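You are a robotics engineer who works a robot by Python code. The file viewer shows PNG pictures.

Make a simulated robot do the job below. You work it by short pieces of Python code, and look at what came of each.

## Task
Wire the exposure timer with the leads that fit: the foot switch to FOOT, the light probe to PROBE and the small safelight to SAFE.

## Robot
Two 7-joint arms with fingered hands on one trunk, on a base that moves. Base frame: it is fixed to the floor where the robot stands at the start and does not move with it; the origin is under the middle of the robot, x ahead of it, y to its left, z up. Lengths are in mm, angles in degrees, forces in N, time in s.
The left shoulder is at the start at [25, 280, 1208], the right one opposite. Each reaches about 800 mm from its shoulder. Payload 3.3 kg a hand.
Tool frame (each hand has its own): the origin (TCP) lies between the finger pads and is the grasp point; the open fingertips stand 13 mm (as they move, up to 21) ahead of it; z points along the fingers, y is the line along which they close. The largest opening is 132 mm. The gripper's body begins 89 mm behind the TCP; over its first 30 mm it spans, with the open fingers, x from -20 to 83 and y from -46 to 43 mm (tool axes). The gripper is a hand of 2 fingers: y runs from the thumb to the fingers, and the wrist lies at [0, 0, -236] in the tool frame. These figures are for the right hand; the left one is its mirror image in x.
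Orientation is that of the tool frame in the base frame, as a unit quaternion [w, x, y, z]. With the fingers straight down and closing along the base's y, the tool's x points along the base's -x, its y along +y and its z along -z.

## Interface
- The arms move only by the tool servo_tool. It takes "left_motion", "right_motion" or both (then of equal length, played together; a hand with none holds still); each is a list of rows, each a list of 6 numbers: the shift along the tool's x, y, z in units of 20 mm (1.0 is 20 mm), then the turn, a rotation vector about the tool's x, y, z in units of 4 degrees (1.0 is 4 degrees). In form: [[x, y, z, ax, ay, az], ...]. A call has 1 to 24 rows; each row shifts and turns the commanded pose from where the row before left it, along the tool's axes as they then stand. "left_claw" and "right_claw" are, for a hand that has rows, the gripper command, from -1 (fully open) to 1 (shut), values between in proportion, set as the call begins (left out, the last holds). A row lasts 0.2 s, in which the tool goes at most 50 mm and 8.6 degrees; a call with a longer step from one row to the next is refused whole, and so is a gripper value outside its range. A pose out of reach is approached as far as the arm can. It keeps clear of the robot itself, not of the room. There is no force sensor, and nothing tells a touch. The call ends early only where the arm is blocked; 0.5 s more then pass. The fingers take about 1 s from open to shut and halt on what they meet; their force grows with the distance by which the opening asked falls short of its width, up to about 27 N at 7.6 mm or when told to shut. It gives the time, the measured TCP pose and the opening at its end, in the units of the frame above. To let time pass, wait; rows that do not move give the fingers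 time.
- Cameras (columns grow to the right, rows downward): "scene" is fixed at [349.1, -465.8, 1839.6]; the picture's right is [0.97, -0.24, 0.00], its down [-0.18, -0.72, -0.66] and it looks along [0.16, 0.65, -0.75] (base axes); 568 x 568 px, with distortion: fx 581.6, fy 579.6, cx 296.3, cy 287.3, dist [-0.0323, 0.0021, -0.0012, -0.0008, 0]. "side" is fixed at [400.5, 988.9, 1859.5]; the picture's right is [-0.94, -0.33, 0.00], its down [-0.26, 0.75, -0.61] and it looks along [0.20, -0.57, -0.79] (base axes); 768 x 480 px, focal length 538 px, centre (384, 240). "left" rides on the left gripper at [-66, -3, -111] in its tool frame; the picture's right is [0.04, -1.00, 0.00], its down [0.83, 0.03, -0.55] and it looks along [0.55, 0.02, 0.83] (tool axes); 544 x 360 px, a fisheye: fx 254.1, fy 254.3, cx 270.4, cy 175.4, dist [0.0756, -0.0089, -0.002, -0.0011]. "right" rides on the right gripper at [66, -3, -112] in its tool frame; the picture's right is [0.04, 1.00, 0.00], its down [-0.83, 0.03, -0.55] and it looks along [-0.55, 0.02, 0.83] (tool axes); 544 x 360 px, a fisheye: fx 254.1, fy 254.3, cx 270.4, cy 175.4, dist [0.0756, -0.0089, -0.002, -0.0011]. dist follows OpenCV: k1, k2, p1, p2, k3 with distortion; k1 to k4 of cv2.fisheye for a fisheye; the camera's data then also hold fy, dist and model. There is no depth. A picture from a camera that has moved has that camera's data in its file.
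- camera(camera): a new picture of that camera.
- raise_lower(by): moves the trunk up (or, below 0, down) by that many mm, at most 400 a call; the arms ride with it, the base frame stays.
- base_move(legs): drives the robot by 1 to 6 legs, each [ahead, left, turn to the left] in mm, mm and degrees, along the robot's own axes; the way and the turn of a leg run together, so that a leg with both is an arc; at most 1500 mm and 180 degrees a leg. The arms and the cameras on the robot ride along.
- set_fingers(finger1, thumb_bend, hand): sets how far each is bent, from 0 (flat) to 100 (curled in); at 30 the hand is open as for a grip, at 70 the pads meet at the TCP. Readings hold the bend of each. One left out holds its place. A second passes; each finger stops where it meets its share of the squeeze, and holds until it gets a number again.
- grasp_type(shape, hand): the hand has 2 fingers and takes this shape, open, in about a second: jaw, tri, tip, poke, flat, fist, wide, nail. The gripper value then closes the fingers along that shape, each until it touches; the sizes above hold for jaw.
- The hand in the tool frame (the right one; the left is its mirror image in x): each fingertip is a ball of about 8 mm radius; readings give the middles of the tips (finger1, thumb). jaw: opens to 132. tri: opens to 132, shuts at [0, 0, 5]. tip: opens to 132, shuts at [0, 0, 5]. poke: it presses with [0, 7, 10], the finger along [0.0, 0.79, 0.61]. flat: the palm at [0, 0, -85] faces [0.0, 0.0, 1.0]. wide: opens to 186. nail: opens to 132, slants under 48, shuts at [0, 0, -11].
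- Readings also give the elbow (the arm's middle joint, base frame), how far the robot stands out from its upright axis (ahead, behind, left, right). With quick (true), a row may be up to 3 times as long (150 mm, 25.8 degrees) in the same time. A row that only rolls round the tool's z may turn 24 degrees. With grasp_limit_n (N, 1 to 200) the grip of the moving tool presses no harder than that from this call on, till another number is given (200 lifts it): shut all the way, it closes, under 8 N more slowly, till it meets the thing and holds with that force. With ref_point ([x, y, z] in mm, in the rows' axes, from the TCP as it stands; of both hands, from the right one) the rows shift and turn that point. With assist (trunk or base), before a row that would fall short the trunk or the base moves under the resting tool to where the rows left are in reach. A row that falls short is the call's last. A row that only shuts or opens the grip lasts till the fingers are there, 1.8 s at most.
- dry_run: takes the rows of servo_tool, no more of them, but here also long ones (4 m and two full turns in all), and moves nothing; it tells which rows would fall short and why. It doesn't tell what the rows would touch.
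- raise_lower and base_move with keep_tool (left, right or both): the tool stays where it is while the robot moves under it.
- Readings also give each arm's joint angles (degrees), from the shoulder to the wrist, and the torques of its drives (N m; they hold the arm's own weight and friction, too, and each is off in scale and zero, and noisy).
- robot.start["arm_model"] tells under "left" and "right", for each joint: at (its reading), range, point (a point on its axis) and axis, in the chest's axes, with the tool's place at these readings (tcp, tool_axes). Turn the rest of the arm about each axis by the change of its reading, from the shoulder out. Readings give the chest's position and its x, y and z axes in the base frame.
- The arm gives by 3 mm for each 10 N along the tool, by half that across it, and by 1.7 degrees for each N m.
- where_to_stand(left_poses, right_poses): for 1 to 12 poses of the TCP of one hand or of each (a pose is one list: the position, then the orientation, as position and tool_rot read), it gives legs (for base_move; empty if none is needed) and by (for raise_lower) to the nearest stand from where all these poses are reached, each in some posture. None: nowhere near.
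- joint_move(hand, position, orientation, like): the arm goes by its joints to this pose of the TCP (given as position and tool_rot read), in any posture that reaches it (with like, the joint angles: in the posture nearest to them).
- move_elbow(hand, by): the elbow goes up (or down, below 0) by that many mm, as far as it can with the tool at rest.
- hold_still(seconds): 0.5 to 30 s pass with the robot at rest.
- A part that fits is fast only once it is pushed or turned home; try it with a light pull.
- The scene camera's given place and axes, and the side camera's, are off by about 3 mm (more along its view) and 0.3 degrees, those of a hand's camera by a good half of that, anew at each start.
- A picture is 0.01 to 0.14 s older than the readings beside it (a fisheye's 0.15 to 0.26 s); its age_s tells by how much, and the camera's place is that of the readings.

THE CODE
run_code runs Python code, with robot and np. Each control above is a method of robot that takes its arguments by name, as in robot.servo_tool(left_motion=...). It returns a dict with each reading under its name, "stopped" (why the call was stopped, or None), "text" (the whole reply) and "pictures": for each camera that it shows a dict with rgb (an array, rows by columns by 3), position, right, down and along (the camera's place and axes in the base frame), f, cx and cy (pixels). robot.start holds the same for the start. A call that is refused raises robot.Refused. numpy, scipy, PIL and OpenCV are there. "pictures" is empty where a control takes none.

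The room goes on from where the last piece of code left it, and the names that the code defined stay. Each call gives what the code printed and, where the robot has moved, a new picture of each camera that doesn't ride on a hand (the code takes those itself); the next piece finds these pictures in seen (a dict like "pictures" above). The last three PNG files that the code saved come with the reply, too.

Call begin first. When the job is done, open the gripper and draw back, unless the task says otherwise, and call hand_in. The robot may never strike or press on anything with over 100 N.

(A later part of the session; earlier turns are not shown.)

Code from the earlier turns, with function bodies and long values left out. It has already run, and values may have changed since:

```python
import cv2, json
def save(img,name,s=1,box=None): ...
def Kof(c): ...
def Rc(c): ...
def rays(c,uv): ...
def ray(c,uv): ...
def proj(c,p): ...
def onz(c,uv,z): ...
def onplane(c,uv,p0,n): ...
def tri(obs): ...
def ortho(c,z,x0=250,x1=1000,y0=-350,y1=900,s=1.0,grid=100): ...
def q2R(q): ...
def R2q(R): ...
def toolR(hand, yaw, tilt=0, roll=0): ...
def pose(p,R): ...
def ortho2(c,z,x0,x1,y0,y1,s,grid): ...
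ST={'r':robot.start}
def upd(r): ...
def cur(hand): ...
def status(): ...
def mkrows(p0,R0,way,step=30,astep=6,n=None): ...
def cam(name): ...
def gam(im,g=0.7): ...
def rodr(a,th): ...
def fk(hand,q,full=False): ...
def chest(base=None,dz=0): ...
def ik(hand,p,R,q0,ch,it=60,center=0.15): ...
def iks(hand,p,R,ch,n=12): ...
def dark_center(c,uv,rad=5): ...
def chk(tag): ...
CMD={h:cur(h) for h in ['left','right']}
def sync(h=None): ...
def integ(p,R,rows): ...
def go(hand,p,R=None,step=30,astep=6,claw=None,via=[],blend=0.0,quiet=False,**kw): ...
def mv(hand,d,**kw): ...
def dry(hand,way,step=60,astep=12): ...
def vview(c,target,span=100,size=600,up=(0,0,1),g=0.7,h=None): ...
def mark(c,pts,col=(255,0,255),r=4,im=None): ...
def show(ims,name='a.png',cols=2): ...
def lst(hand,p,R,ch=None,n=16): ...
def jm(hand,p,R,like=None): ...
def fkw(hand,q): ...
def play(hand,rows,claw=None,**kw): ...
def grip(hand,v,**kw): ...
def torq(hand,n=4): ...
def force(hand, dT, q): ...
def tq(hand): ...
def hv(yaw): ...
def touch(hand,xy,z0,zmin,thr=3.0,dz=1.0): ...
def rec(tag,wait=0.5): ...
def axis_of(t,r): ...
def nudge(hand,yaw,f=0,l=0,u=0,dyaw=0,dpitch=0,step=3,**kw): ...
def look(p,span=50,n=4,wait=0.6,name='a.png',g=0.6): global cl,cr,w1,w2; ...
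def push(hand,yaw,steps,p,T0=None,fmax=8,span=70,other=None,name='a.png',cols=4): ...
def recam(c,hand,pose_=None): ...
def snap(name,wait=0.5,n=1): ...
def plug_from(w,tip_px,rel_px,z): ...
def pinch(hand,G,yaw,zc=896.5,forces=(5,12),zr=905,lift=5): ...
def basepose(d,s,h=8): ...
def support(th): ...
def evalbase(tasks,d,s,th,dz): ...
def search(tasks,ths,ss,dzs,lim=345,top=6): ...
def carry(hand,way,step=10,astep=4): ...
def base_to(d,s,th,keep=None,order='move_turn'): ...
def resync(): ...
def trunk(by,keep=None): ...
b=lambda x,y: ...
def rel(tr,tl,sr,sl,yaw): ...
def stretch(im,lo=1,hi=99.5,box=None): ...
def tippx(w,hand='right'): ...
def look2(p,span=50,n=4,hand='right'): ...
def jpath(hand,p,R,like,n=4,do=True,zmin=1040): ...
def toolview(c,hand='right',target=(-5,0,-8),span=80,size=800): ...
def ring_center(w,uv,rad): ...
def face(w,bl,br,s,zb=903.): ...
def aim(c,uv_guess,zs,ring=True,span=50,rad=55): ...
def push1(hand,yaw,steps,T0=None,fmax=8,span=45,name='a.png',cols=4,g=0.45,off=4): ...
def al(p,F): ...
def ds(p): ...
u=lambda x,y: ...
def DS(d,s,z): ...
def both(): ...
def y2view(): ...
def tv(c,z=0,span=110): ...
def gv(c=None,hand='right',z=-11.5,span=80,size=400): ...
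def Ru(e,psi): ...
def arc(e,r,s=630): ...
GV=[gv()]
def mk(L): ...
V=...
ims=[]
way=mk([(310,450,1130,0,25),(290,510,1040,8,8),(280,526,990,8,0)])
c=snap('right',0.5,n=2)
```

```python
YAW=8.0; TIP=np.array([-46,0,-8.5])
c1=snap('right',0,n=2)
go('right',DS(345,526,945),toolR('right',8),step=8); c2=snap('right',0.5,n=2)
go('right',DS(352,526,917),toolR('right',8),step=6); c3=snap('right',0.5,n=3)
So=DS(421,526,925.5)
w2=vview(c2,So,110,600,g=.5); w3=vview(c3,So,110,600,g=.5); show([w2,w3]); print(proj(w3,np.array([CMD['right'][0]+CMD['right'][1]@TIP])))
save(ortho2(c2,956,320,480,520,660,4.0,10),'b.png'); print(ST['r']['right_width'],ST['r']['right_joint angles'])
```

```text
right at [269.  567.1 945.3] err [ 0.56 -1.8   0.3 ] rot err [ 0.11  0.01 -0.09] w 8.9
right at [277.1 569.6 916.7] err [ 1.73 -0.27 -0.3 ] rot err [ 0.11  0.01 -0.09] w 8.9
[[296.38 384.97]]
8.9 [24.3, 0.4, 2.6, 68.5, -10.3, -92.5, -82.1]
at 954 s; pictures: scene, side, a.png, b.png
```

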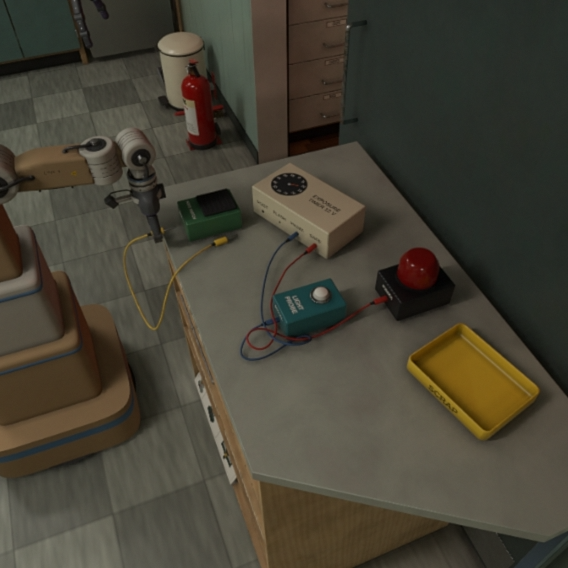

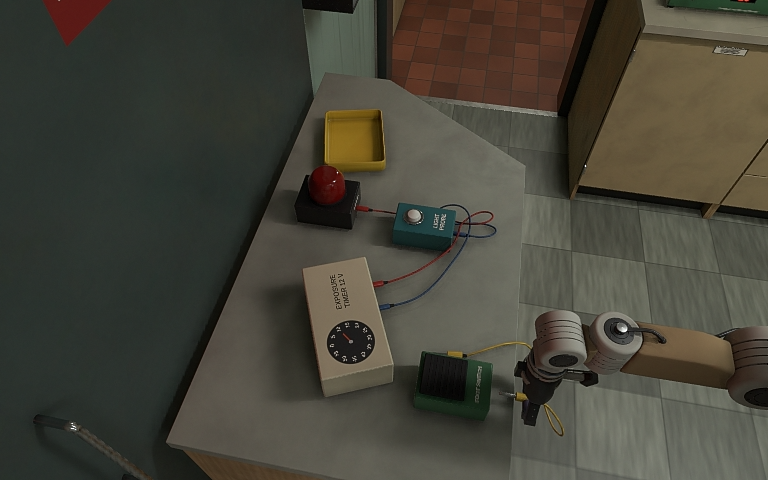

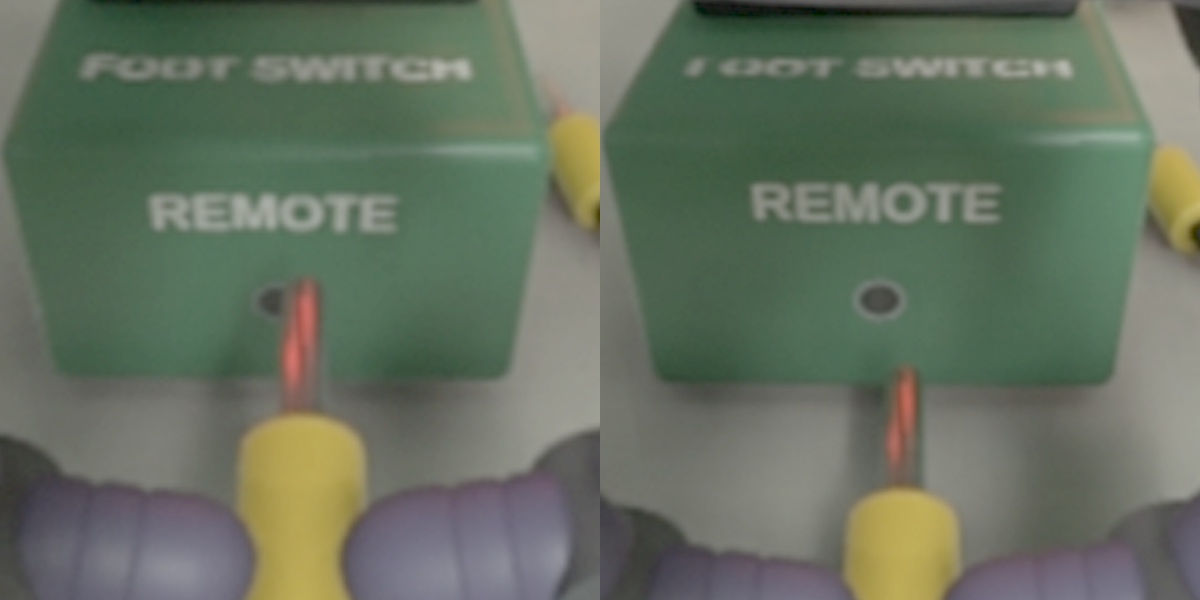

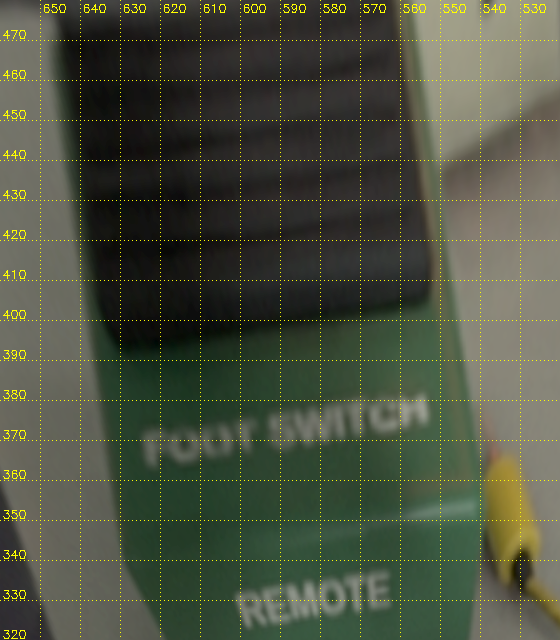

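```python
so,yw=face(w3,(75,380),(495,382.5),(279.5,300),901.5)
print(ds(so))
print(face(w2,(75,376),(490,378.5),(277,300),901.5))
print('at 925.5',ds(onz(w3,(279.5,300),925.5)), 'stereo',ds(tri([(w2,(277,300)),(w3,(279.5,300))])[0]))
ct=recam(c3,'right',(np.zeros(3),np.eye(3))); wt=vview(ct,[-12,0,-8.5],80,800,up=(0,0,-1),g=.5); 
pts=np.array([[-46,0,-8.5],[-16,0,-8.5],[12,0,-8.5],[22,0,-8.5]]); uv=proj(wt,pts); print(uv)
im=wt['rgb'].copy()
for u in uv: cv2.circle(im,tuple(int(v) for v in u),3,(0,255,255),1)
save(im,'a.png')
```

```text
yaw 8.77 width 85.1 socket [347.13 583.86 922.24]
[425.01 529.87 922.24]
yaw 8.74 width 83.4 socket [345.93 584.1  922.64]
(array([345.93, 584.1 , 922.64]), np.float64(8.739737041949738))
at 925.5 [420.77 529.66 925.5 ] stereo [420.92 529.9  925.37]
[[410.79 165.22]
 [401.01 368.17]
 [389.12 614.98]
 [383.98 721.58]]
at 954 s; pictures: a.png
```

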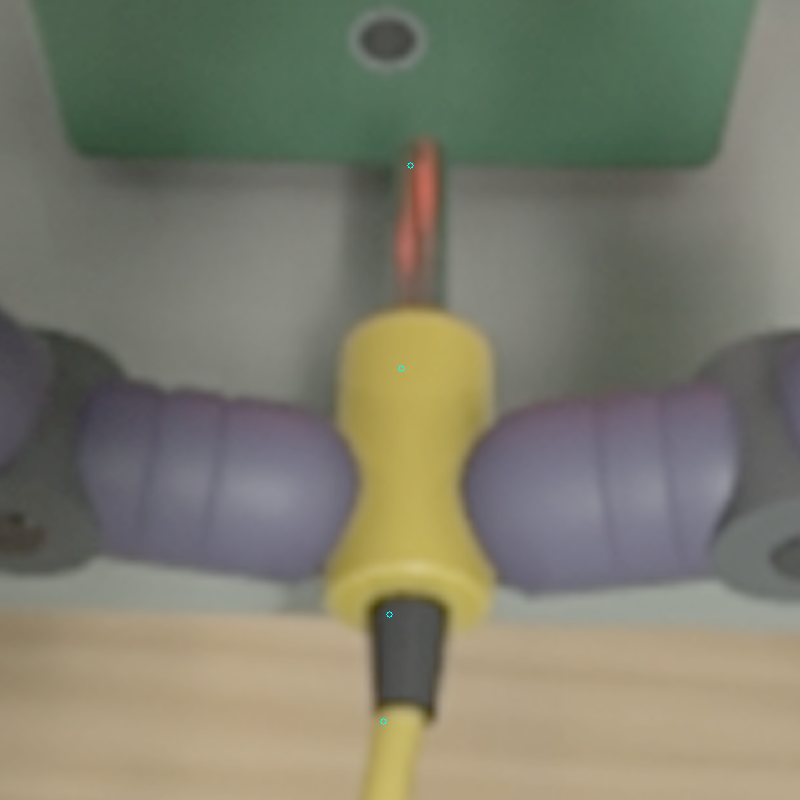

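```python
obs=[(425,157),(416,357),(410,603),(405,712)]
for z in (-7.5,-9.5,-11.5):
    P=np.array([onz(wt,u,z) for u in obs]); print(z,P[:,:2].round(2).tolist(),np.diff(P[:,0]))
P=np.array([onz(wt,u,-9.3) for u in obs]); TIP=P[0].copy(); ax=np.polyfit(P[:,0],P[:,1],1); print(TIP,np.degrees(np.arctan(ax[0])))
tipray=(TIP-ct['position'])/np.linalg.norm(TIP-ct['position'])
p,R_=CMD['right']; a=R_@np.array([-1,-ax[0],0]); print('plug heading',np.degrees(np.arctan2(a[1],a[0])))
YAW=8.6; SO=DS(420.9,529.8,925.4)
d=SO-(p+R_@TIP); print(d@hv(YAW),d@hv(YAW+90),d[2])
nudge('right',YAW,f=d@hv(YAW)-7,l=d@hv(YAW+90),u=d[2],dyaw=YAW-np.degrees(np.arctan2(a[1],a[0])))
c=snap('right',0.6,n=3); so,d,w=aim(c,SO,925.4,True,50,60); im=w['rgb'].copy(); u=tippx(w); cv2.circle(im,(int(u[0]),int(u[1])),3,(0,255,255),1); save(im,'a.png'); print(u,ST['r']['right_width'])
```

```text
-7.5 [[-48.55, -1.59], [-18.33, -1.47], [10.2, -1.8], [20.64, -1.73]] [30.22 28.53 10.44]
-9.5 [[-46.35, -1.62], [-16.71, -1.5], [11.27, -1.83], [21.51, -1.75]] [29.64 27.98 10.24]
-11.5 [[-44.16, -1.65], [-15.1, -1.52], [12.34, -1.85], [22.38, -1.77]] [29.06 27.44 10.04]
[-46.57  -1.62  -9.3 ] -0.1799062497254865
plug heading 8.179906249725486
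22.382109585149124 5.184231307951665 -0.9000000000002046
right at [289.9 576.1 915.9] err [ 0.06 -0.86 -0.2 ] rot err [ 0.33  0.14 -0.04] w 8.9
socket [345.68 580.57 925.4 ] [335.48 282.8 ] socket-tip f,l,u 9.183618233241427 -3.0107176632816697 -3.410605131648481e-13
[298.75 356.13] 8.9
at 956 s; pictures: scene, side, a.png
```

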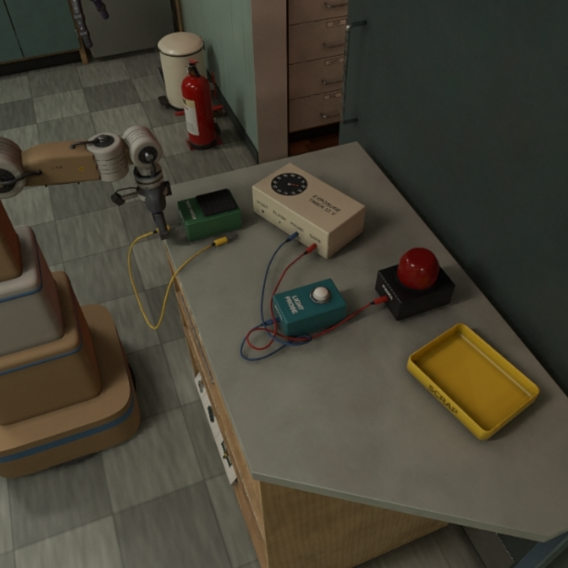

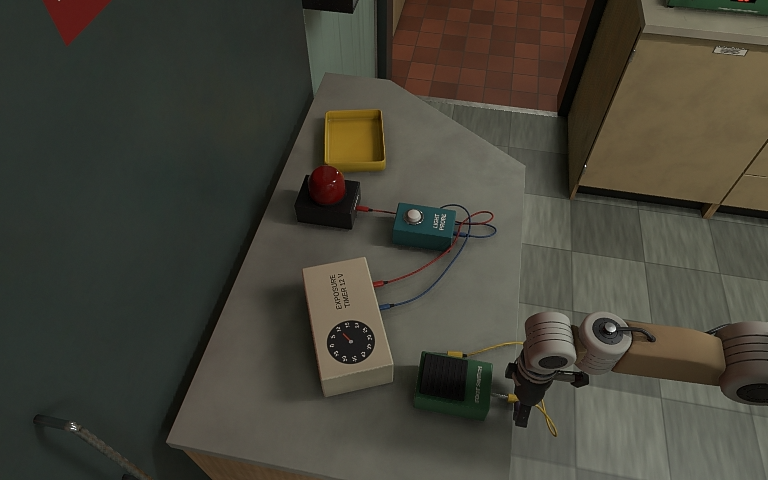

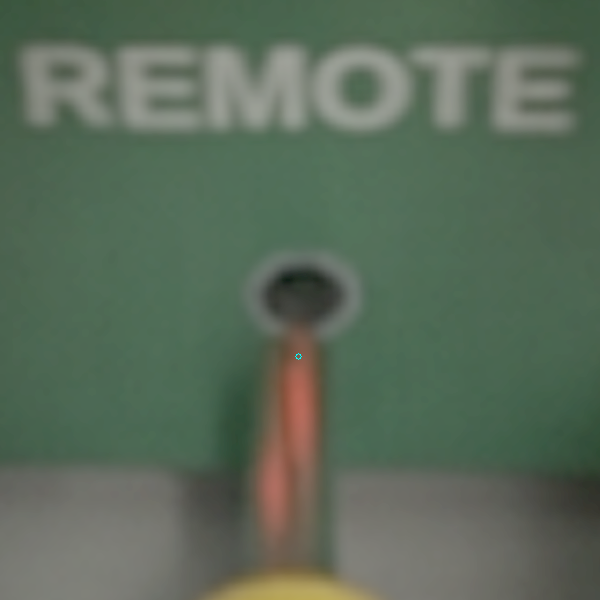

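```python
so=onz(w,(304,295),925.4); p,R_=CMD['right']; d=so-(p+R_@TIP); print(d@hv(YAW),d@hv(YAW+90))
nudge('right',YAW,f=3,l=d@hv(YAW+90))
T0=push1('right',YAW,[2,1.5,1.5,1.5,1.5,2,2,2],fmax=5,span=50,g=.5)
```

```text
7.5803808829763115 -0.3710651213169296
right at [293.4 576.5 916.6] err [ 0.54 -0.54  0.5 ] rot err [ 0.33  0.14 -0.04] w 8.9
adv 2.0 F(f,l,u) [-0.1   0.15  0.24] pos [295.9 575.9 917.1] w 8.9
adv 3.5 F(f,l,u) [ 0.03 -0.41  0.67] pos [297.8 577.1 916.7] w 8.8
adv 5.0 F(f,l,u) [ 0.14 -0.13  0.03] pos [299.3 576.8 916.5] w 8.8
adv 6.5 F(f,l,u) [0.14 0.14 0.35] pos [300.5 576.1 916.1] w 8.8
adv 8.0 F(f,l,u) [-0.04  0.02 -0.13] pos [302.  577.7 915.2] w 8.8
adv 10.0 F(f,l,u) [-2.25  0.17 -0.15] pos [302.8 577.5 915.4] w 8.8
adv 12.0 F(f,l,u) [-6.17  0.    1.22] pos [303.5 577.5 915.7] w 8.8
at 971 s; pictures: scene, side, a.png
```

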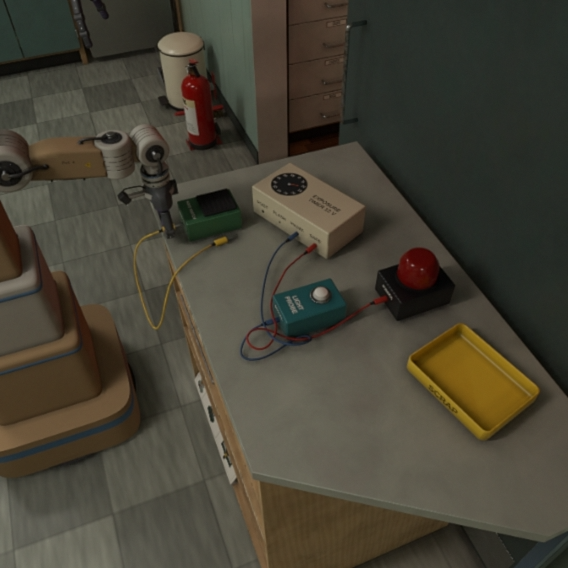

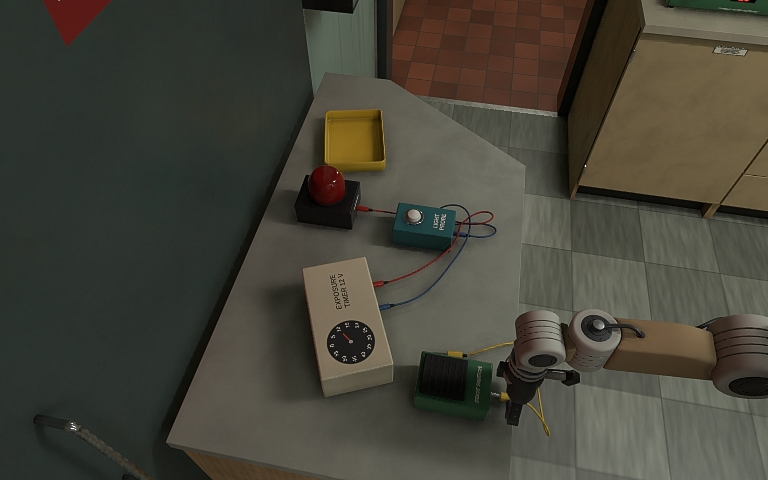

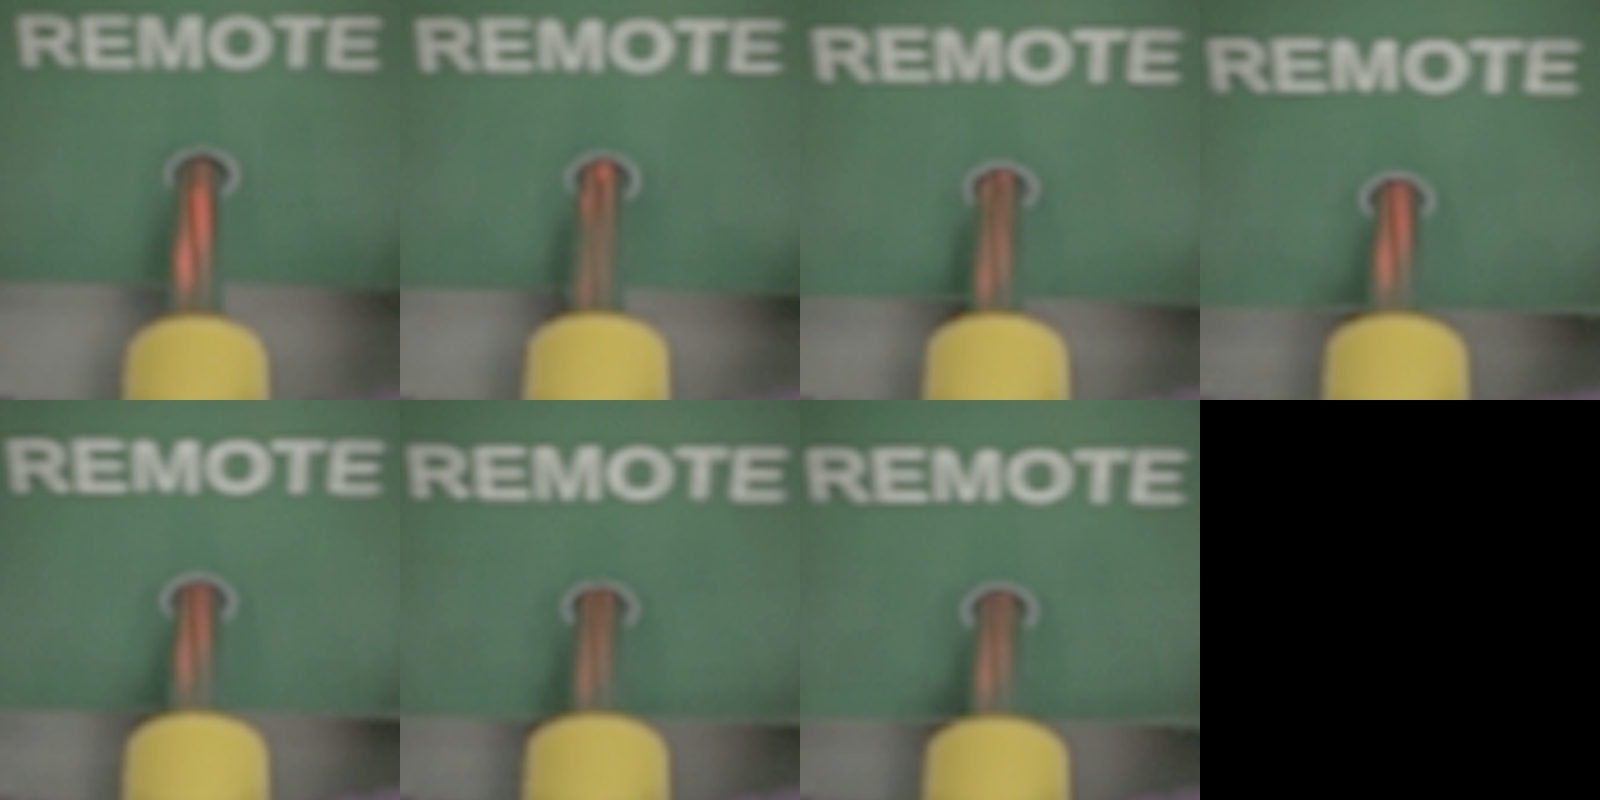

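```python
def wig(moves,T0,fmax=7,span=60,name='a.png',cols=4,hand='right'):
    A=[];tot=np.zeros(3)
    for m in moves:
        nudge(hand,YAW,f=m[0],l=m[1],u=m[2],quiet=True); tot+=m
        c1=snap(hand,0.5,n=2); T,q=tq(hand); f=force(hand,T-T0,q); ff=np.array([f@hv(YAW),f@hv(YAW+90),f[2]])
        print(tot,'F(f,l,u)',ff,'pos',cur(hand)[0],'w',ST['r'][hand+'_width'])
        ct=recam(c1,hand,(np.zeros(3),np.eye(3))); im=vview(ct,TIP+[16,0,0],span,400,up=(0,0,-1),g=.5)['rgb'].copy()
        for y in range(0,400,50): im[y,::8]=(0,255,255)
        A.append(im)
        if np.linalg.norm(ff)>fmax: break
    show(A[-8:],name,cols)
wig([(-0.7,0,0),(0,0,1),(0,0,1),(0,0,0.8)],T0,fmax=8)
```

```text
[-0.7  0.   0. ] F(f,l,u) [-6.04 -0.05  1.05] pos [303.5 577.5 915.7] w 8.8
[-0.7  0.   1. ] F(f,l,u) [-4.97 -0.62 -0.12] pos [302.9 579.4 916.2] w 8.8
[-0.7  0.   2. ] F(f,l,u) [-5.32  0.69 -0.27] pos [303.6 577.1 917.8] w 8.8
[-0.7  0.   2.8] F(f,l,u) [-2.24  0.38 -0.57] pos [304.8 578.4 918.9] w 8.8
at 975 s; pictures: scene, side, a.png
```

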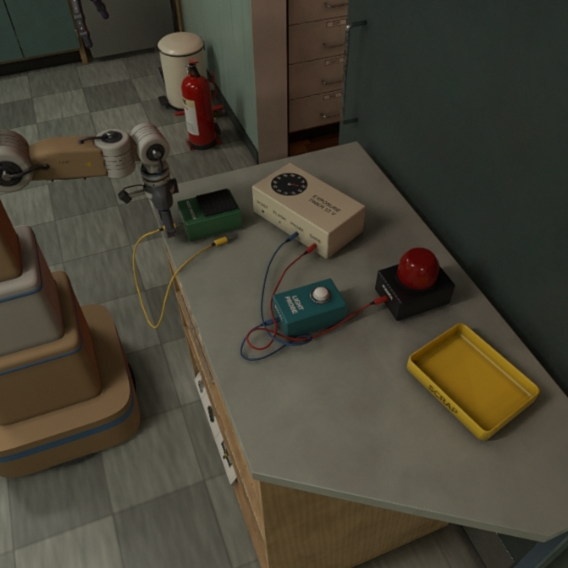

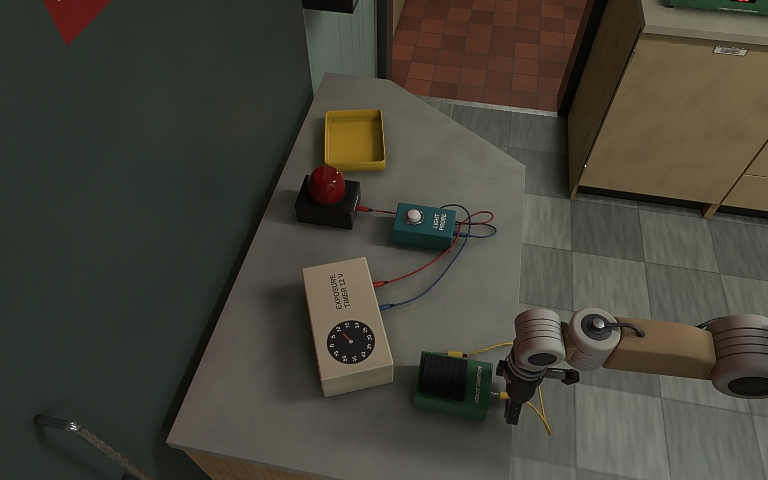

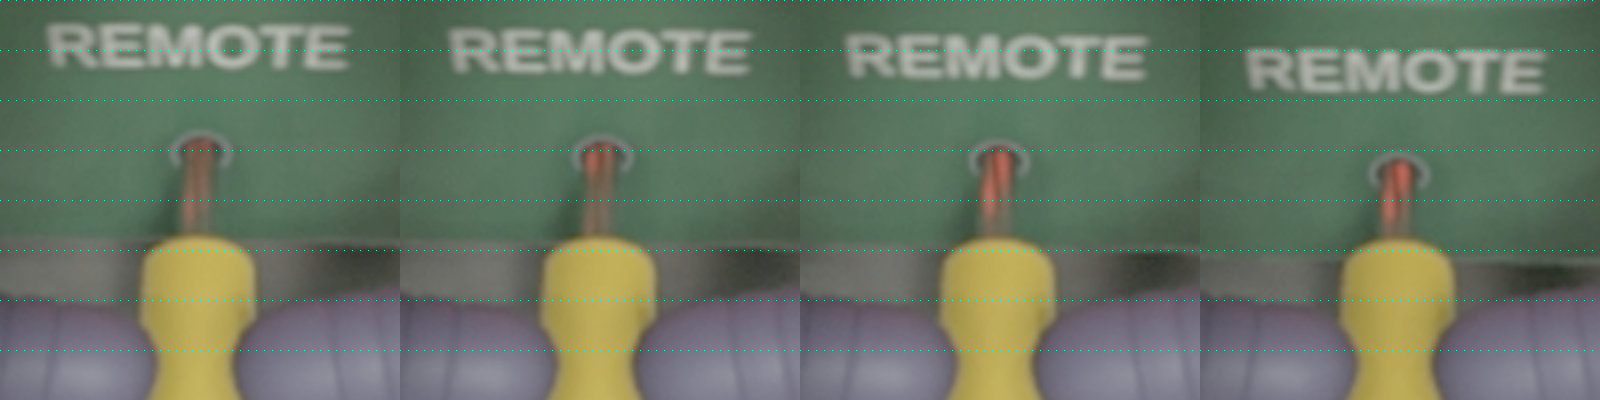

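```python
wig([(2,0,0)]*8,T0,fmax=5.5)
```

```text
[2. 0. 0.] F(f,l,u) [-3.9  -0.01 -0.72] pos [306.3 577.9 918.4] w 8.8
[4. 0. 0.] F(f,l,u) [-2.41  0.25 -1.07] pos [310.  578.4 918.4] w 8.8
[6. 0. 0.] F(f,l,u) [-2.97 -0.05 -0.42] pos [309.6 578.  919.4] w 8.8
[8. 0. 0.] F(f,l,u) [-5.57 -0.22 -0.11] pos [310.7 578.9 919.4] w 8.8
at 979 s; pictures: scene, side, a.png
```

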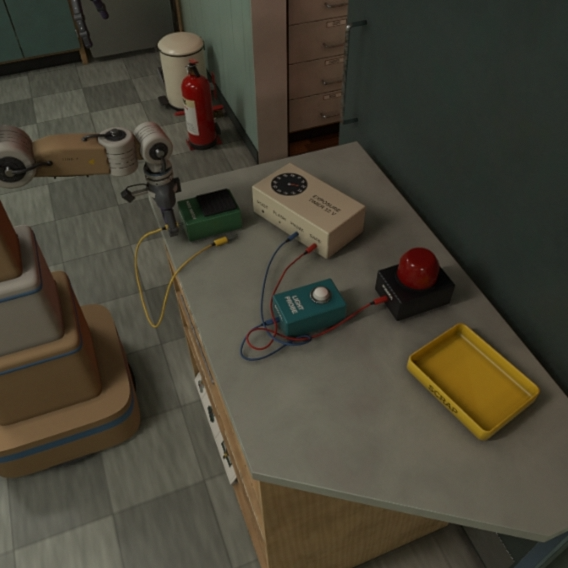

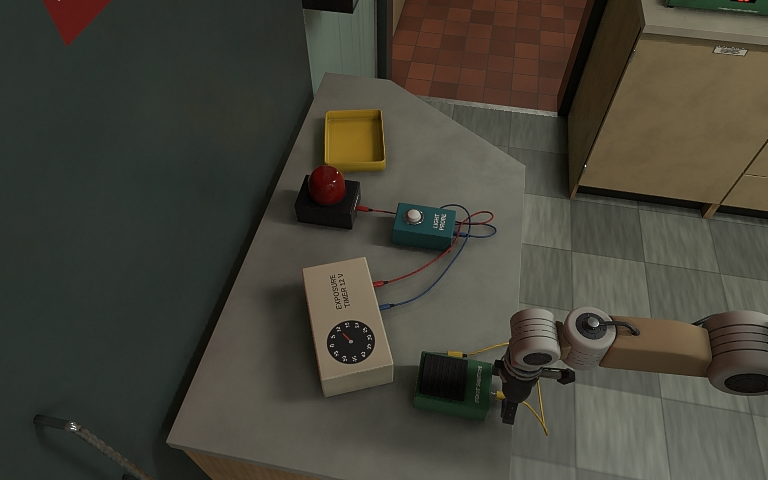

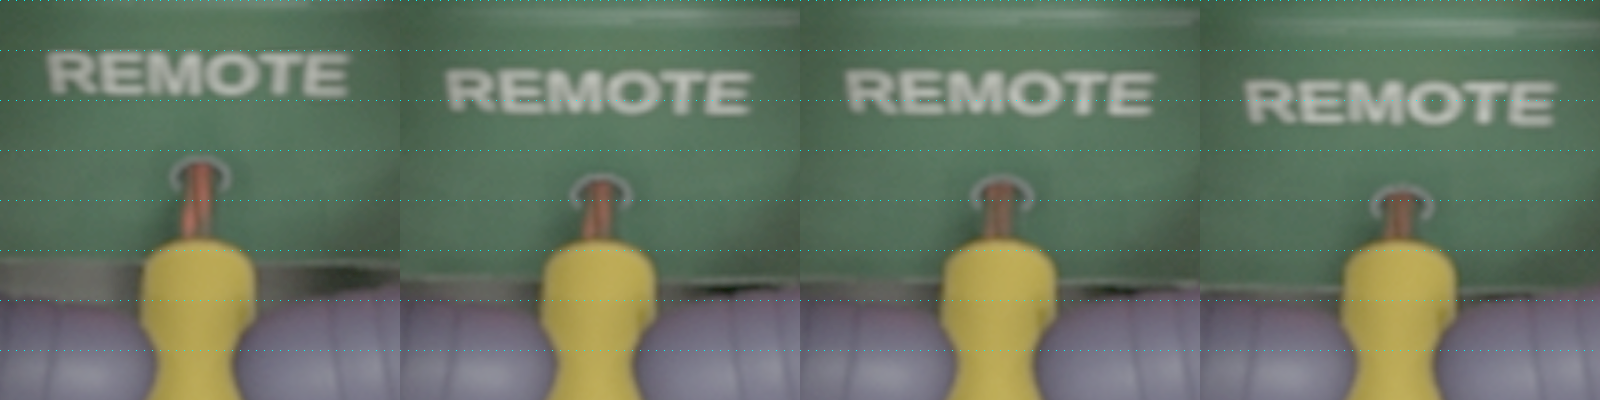

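```python
nudge('right',YAW,f=-2.2,quiet=True)
grip('right',0.68,grasp_limit_n=200)
c=snap('right',0.8,n=3); ct=recam(c,'right',(np.zeros(3),np.eye(3))); wt=vview(ct,[-12,0,-8.5],80,800,up=(0,0,-1),g=.5); save(wt['rgb'],'a.png'); print(cur('right')[0],CMD['right'][0]); save(gam(c['rgb'],.7),'b.png')
```

```text
right claw 0.68 w 20.9 [69.0, 53.0] [[-0.3, 19.7, -10.4], [0.2, -20.5, -10.8]]
[310.5 579.1 919.5] [309.77 579.6  918.9 ]
at 981 s; pictures: scene, side, a.png, b.png
```

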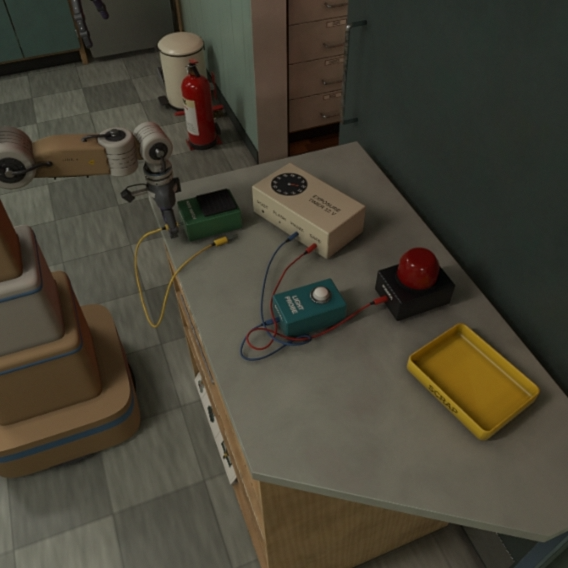

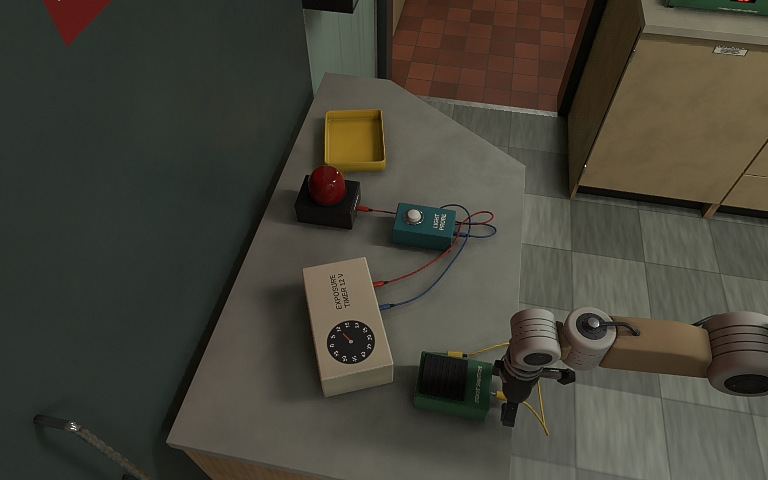

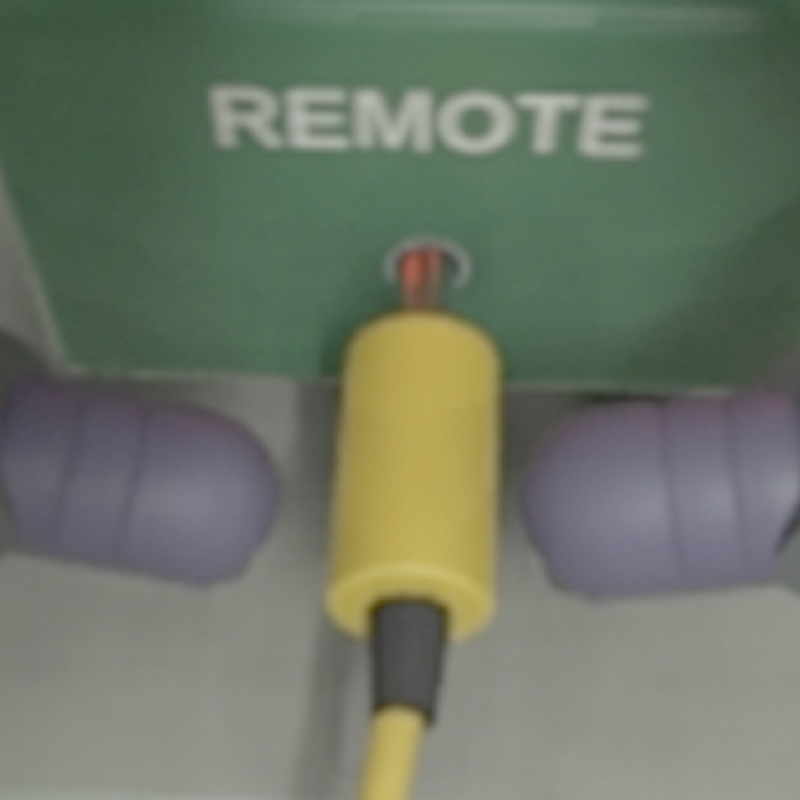

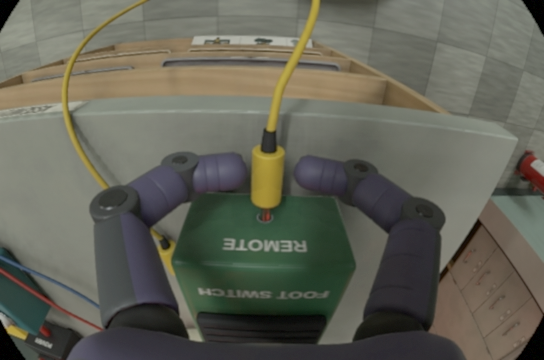

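```python
nudge('right',YAW,f=1.0,l=-1.0,u=-4.5)
T0,q=torq('right',2)
grip('right',1,grasp_limit_n=8); grip('right',1,grasp_limit_n=22); upd(robot.hold_still(seconds=1))
TIP=np.array([-48.5,-0.7,-11.0])
wig([(0,0,0)]+[(2,0,0)]*7,T0,fmax=10)
```

```text
right at [313.1 578.4 913.3] err [ 2.19 -0.36 -1.1 ] rot err [ 0.33  0.14 -0.04] w 21.2
right claw 1 w 11.4 [73.0, 56.0] [[-0.2, 11.8, -12.0], [0.2, -15.4, -12.0]]
right claw 1 w 8.9 [74.0, 57.0] [[1.1, 10.9, -11.7], [-0.1, -13.0, -12.1]]
[0. 0. 0.] F(f,l,u) [-0.09 -0.24 -1.95] pos [313.2 578.3 913.4] w 8.5
[2. 0. 0.] F(f,l,u) [-5.57  1.34 -2.55] pos [312.3 577.6 914.1] w 8.5
[4. 0. 0.] F(f,l,u) [-7.55  1.13 -3.48] pos [312.8 577.7 914.2] w 8.4
[6. 0. 0.] F(f,l,u) [-8.7   1.75 -3.82] pos [314.8 578.3 914. ] w 8.4
[8. 0. 0.] F(f,l,u) [-8.26  1.41 -4.49] pos [316.7 578.  914.5] w 8.2
[10.  0.  0.] F(f,l,u) [-7.25  1.07 -4.51] pos [319.6 579.7 913.8] w 8.2
[12.  0.  0.] F(f,l,u) [-7.58  0.26 -4.4 ] pos [321.2 578.7 914.3] w 7.9
[14.  0.  0.] F(f,l,u) [-8.08  1.5  -3.65] pos [322.3 579.  913.2] w 7.9
at 994 s; pictures: scene, side, a.png
```

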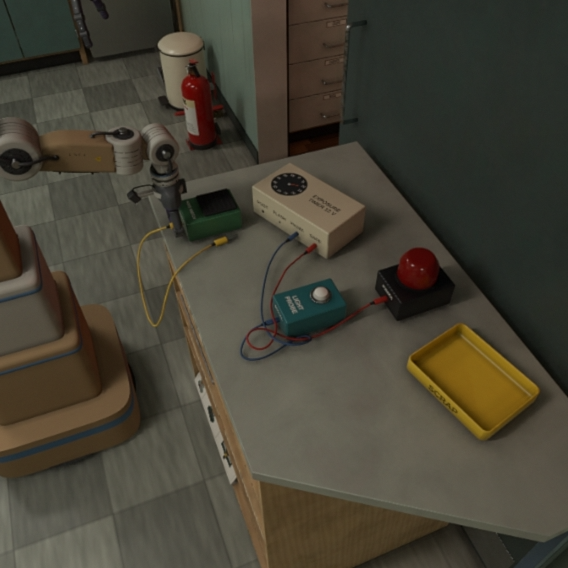

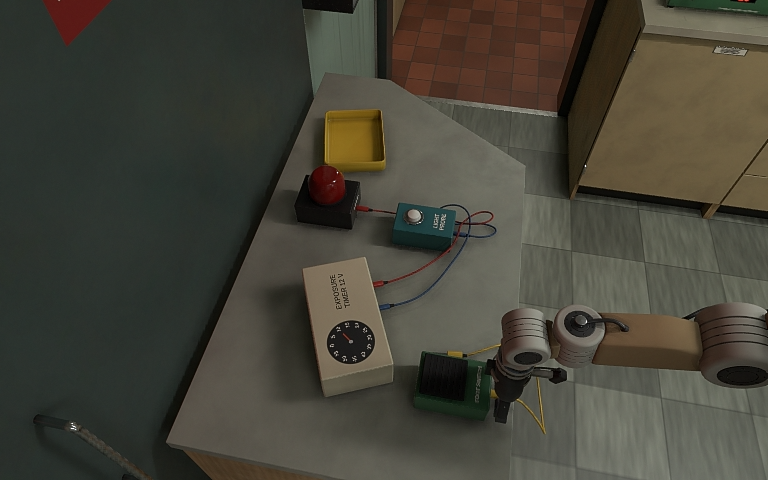

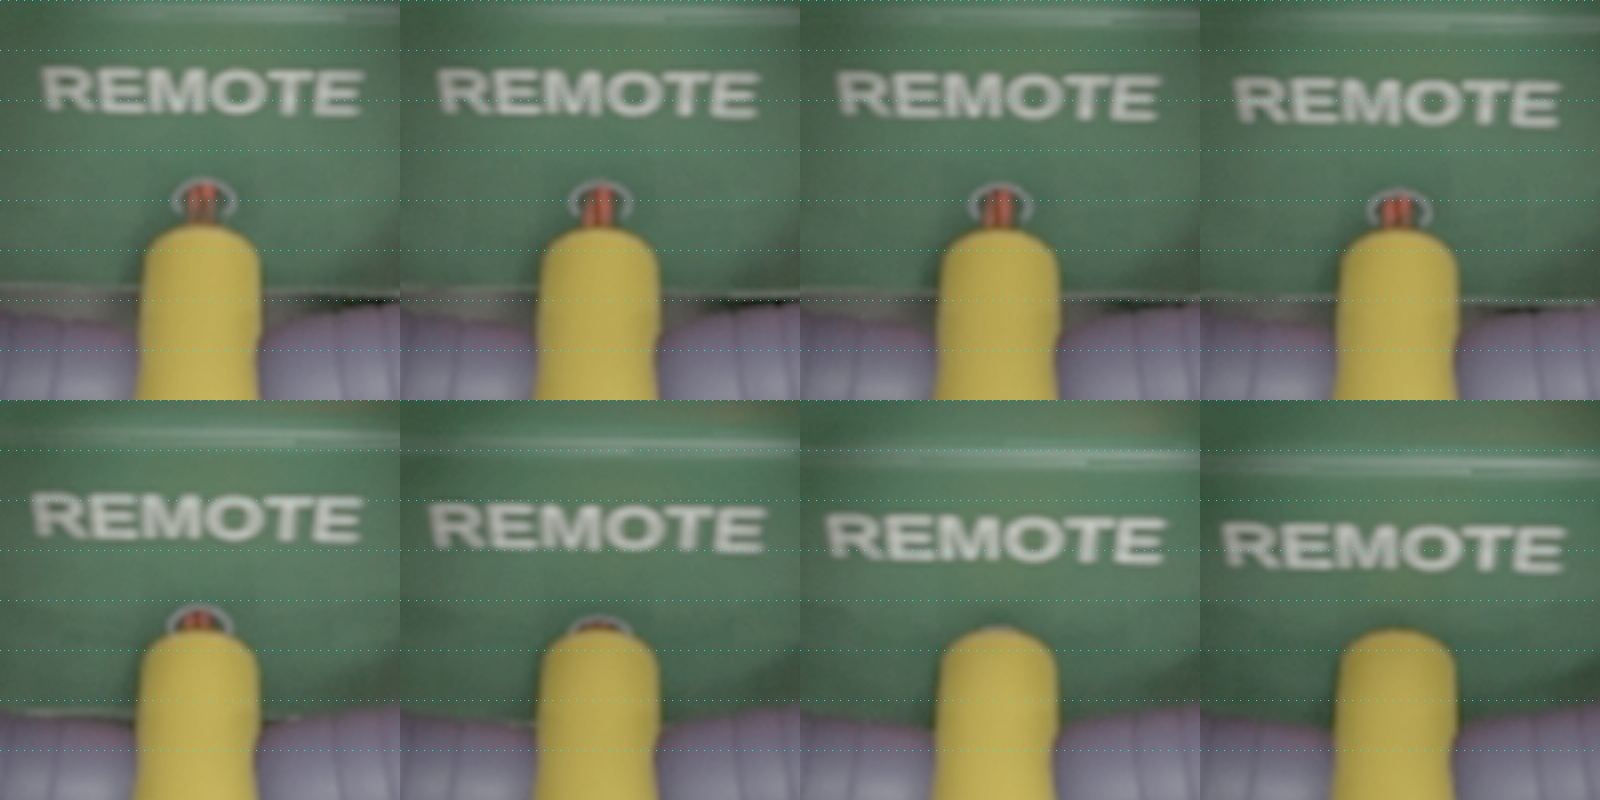

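```python
wig([(0,0.3,-1.0),(1,0,0),(1,0,-0.3),(1,0,0),(1,0,0),(1,0,0),(1,0,0),(1,0,0)],T0,fmax=13)
```

```text
[ 0.   0.3 -1. ] F(f,l,u) [-6.5   0.55 -3.36] pos [322.8 579.7 913.7] w 8.0
[ 1.   0.3 -1. ] F(f,l,u) [-7.25  0.73 -3.9 ] pos [323.1 579.7 913.9] w 8.0
[ 2.   0.3 -1.3] F(f,l,u) [-6.47  0.97 -3.03] pos [325.1 580.  912.6] w 8.2
[ 3.   0.3 -1.3] F(f,l,u) [-7.14  0.55 -4.02] pos [325.2 580.  912.7] w 8.2
[ 4.   0.3 -1.3] F(f,l,u) [-9.68  1.15 -2.39] pos [325.5 580.1 912.2] w 8.2
[ 5.   0.3 -1.3] F(f,l,u) [-12.33   0.46  -3.25] pos [326.3 579.6 912.9] w 8.2
[ 6.   0.3 -1.3] F(f,l,u) [-12.78   1.16  -2.92] pos [327.  581.5 911.6] w 7.8
at 1000 s; pictures: scene, side, a.png
```

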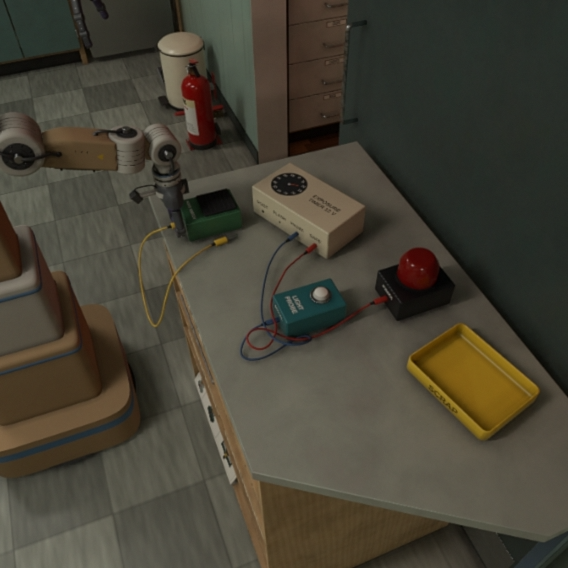

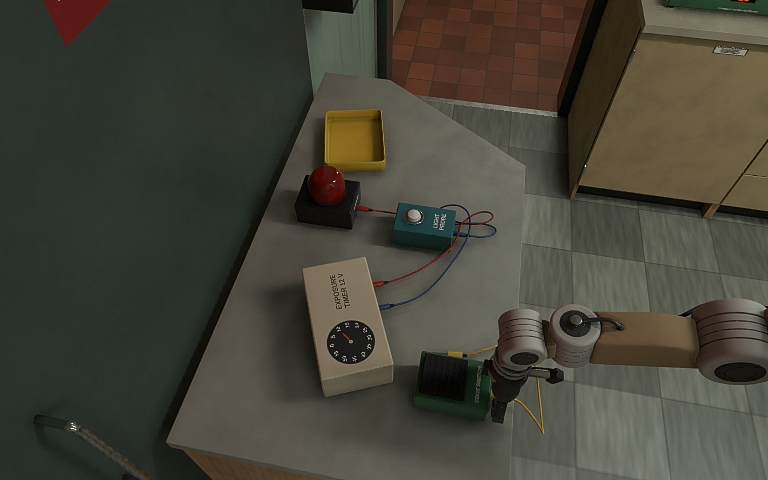

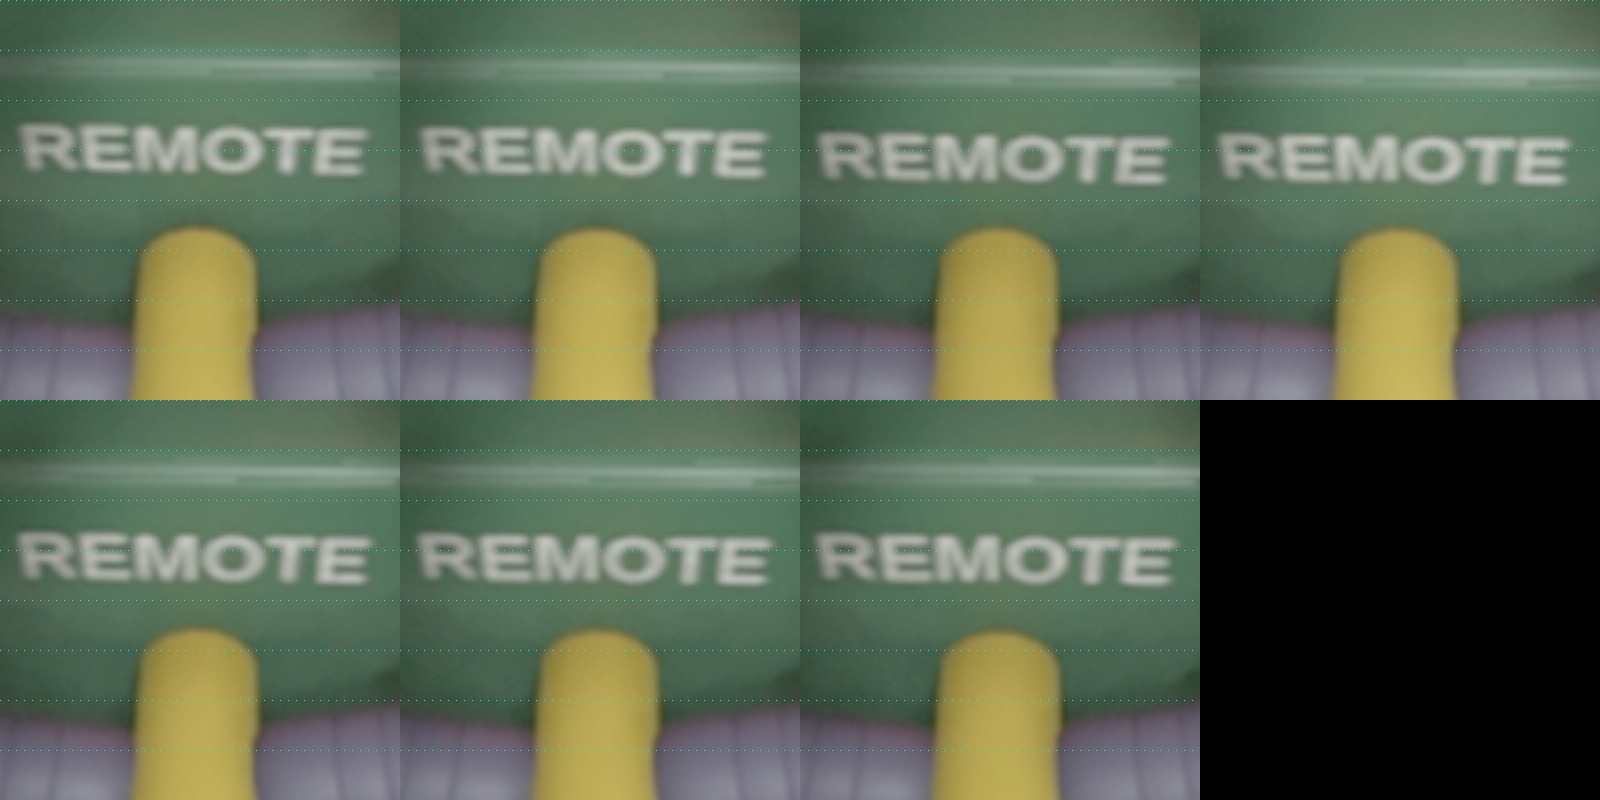

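```python
wig([(-3,0,0),(-2,0,0),(-1.5,0,0),(-1,0,0),(-1,0,0)],T0,fmax=12,cols=5)
```

```text
[-3.  0.  0.] F(f,l,u) [-4.68  1.44 -4.9 ] pos [326.4 581.4 912.2] w 7.4
[-5.  0.  0.] F(f,l,u) [-2.3   0.87 -4.93] pos [326.9 579.5 911.5] w 7.4
[-6.5  0.   0. ] F(f,l,u) [-0.26  2.23 -5.28] pos [326.6 579.2 912. ] w 7.3
[-7.5  0.   0. ] F(f,l,u) [ 2.24  1.61 -4.09] pos [326.4 579.2 912. ] w 7.3
[-8.5  0.   0. ] F(f,l,u) [ 5.05  1.04 -5.59] pos [326.3 579.4 912.1] w 7.0
at 1005 s; pictures: scene, side, a.png
```

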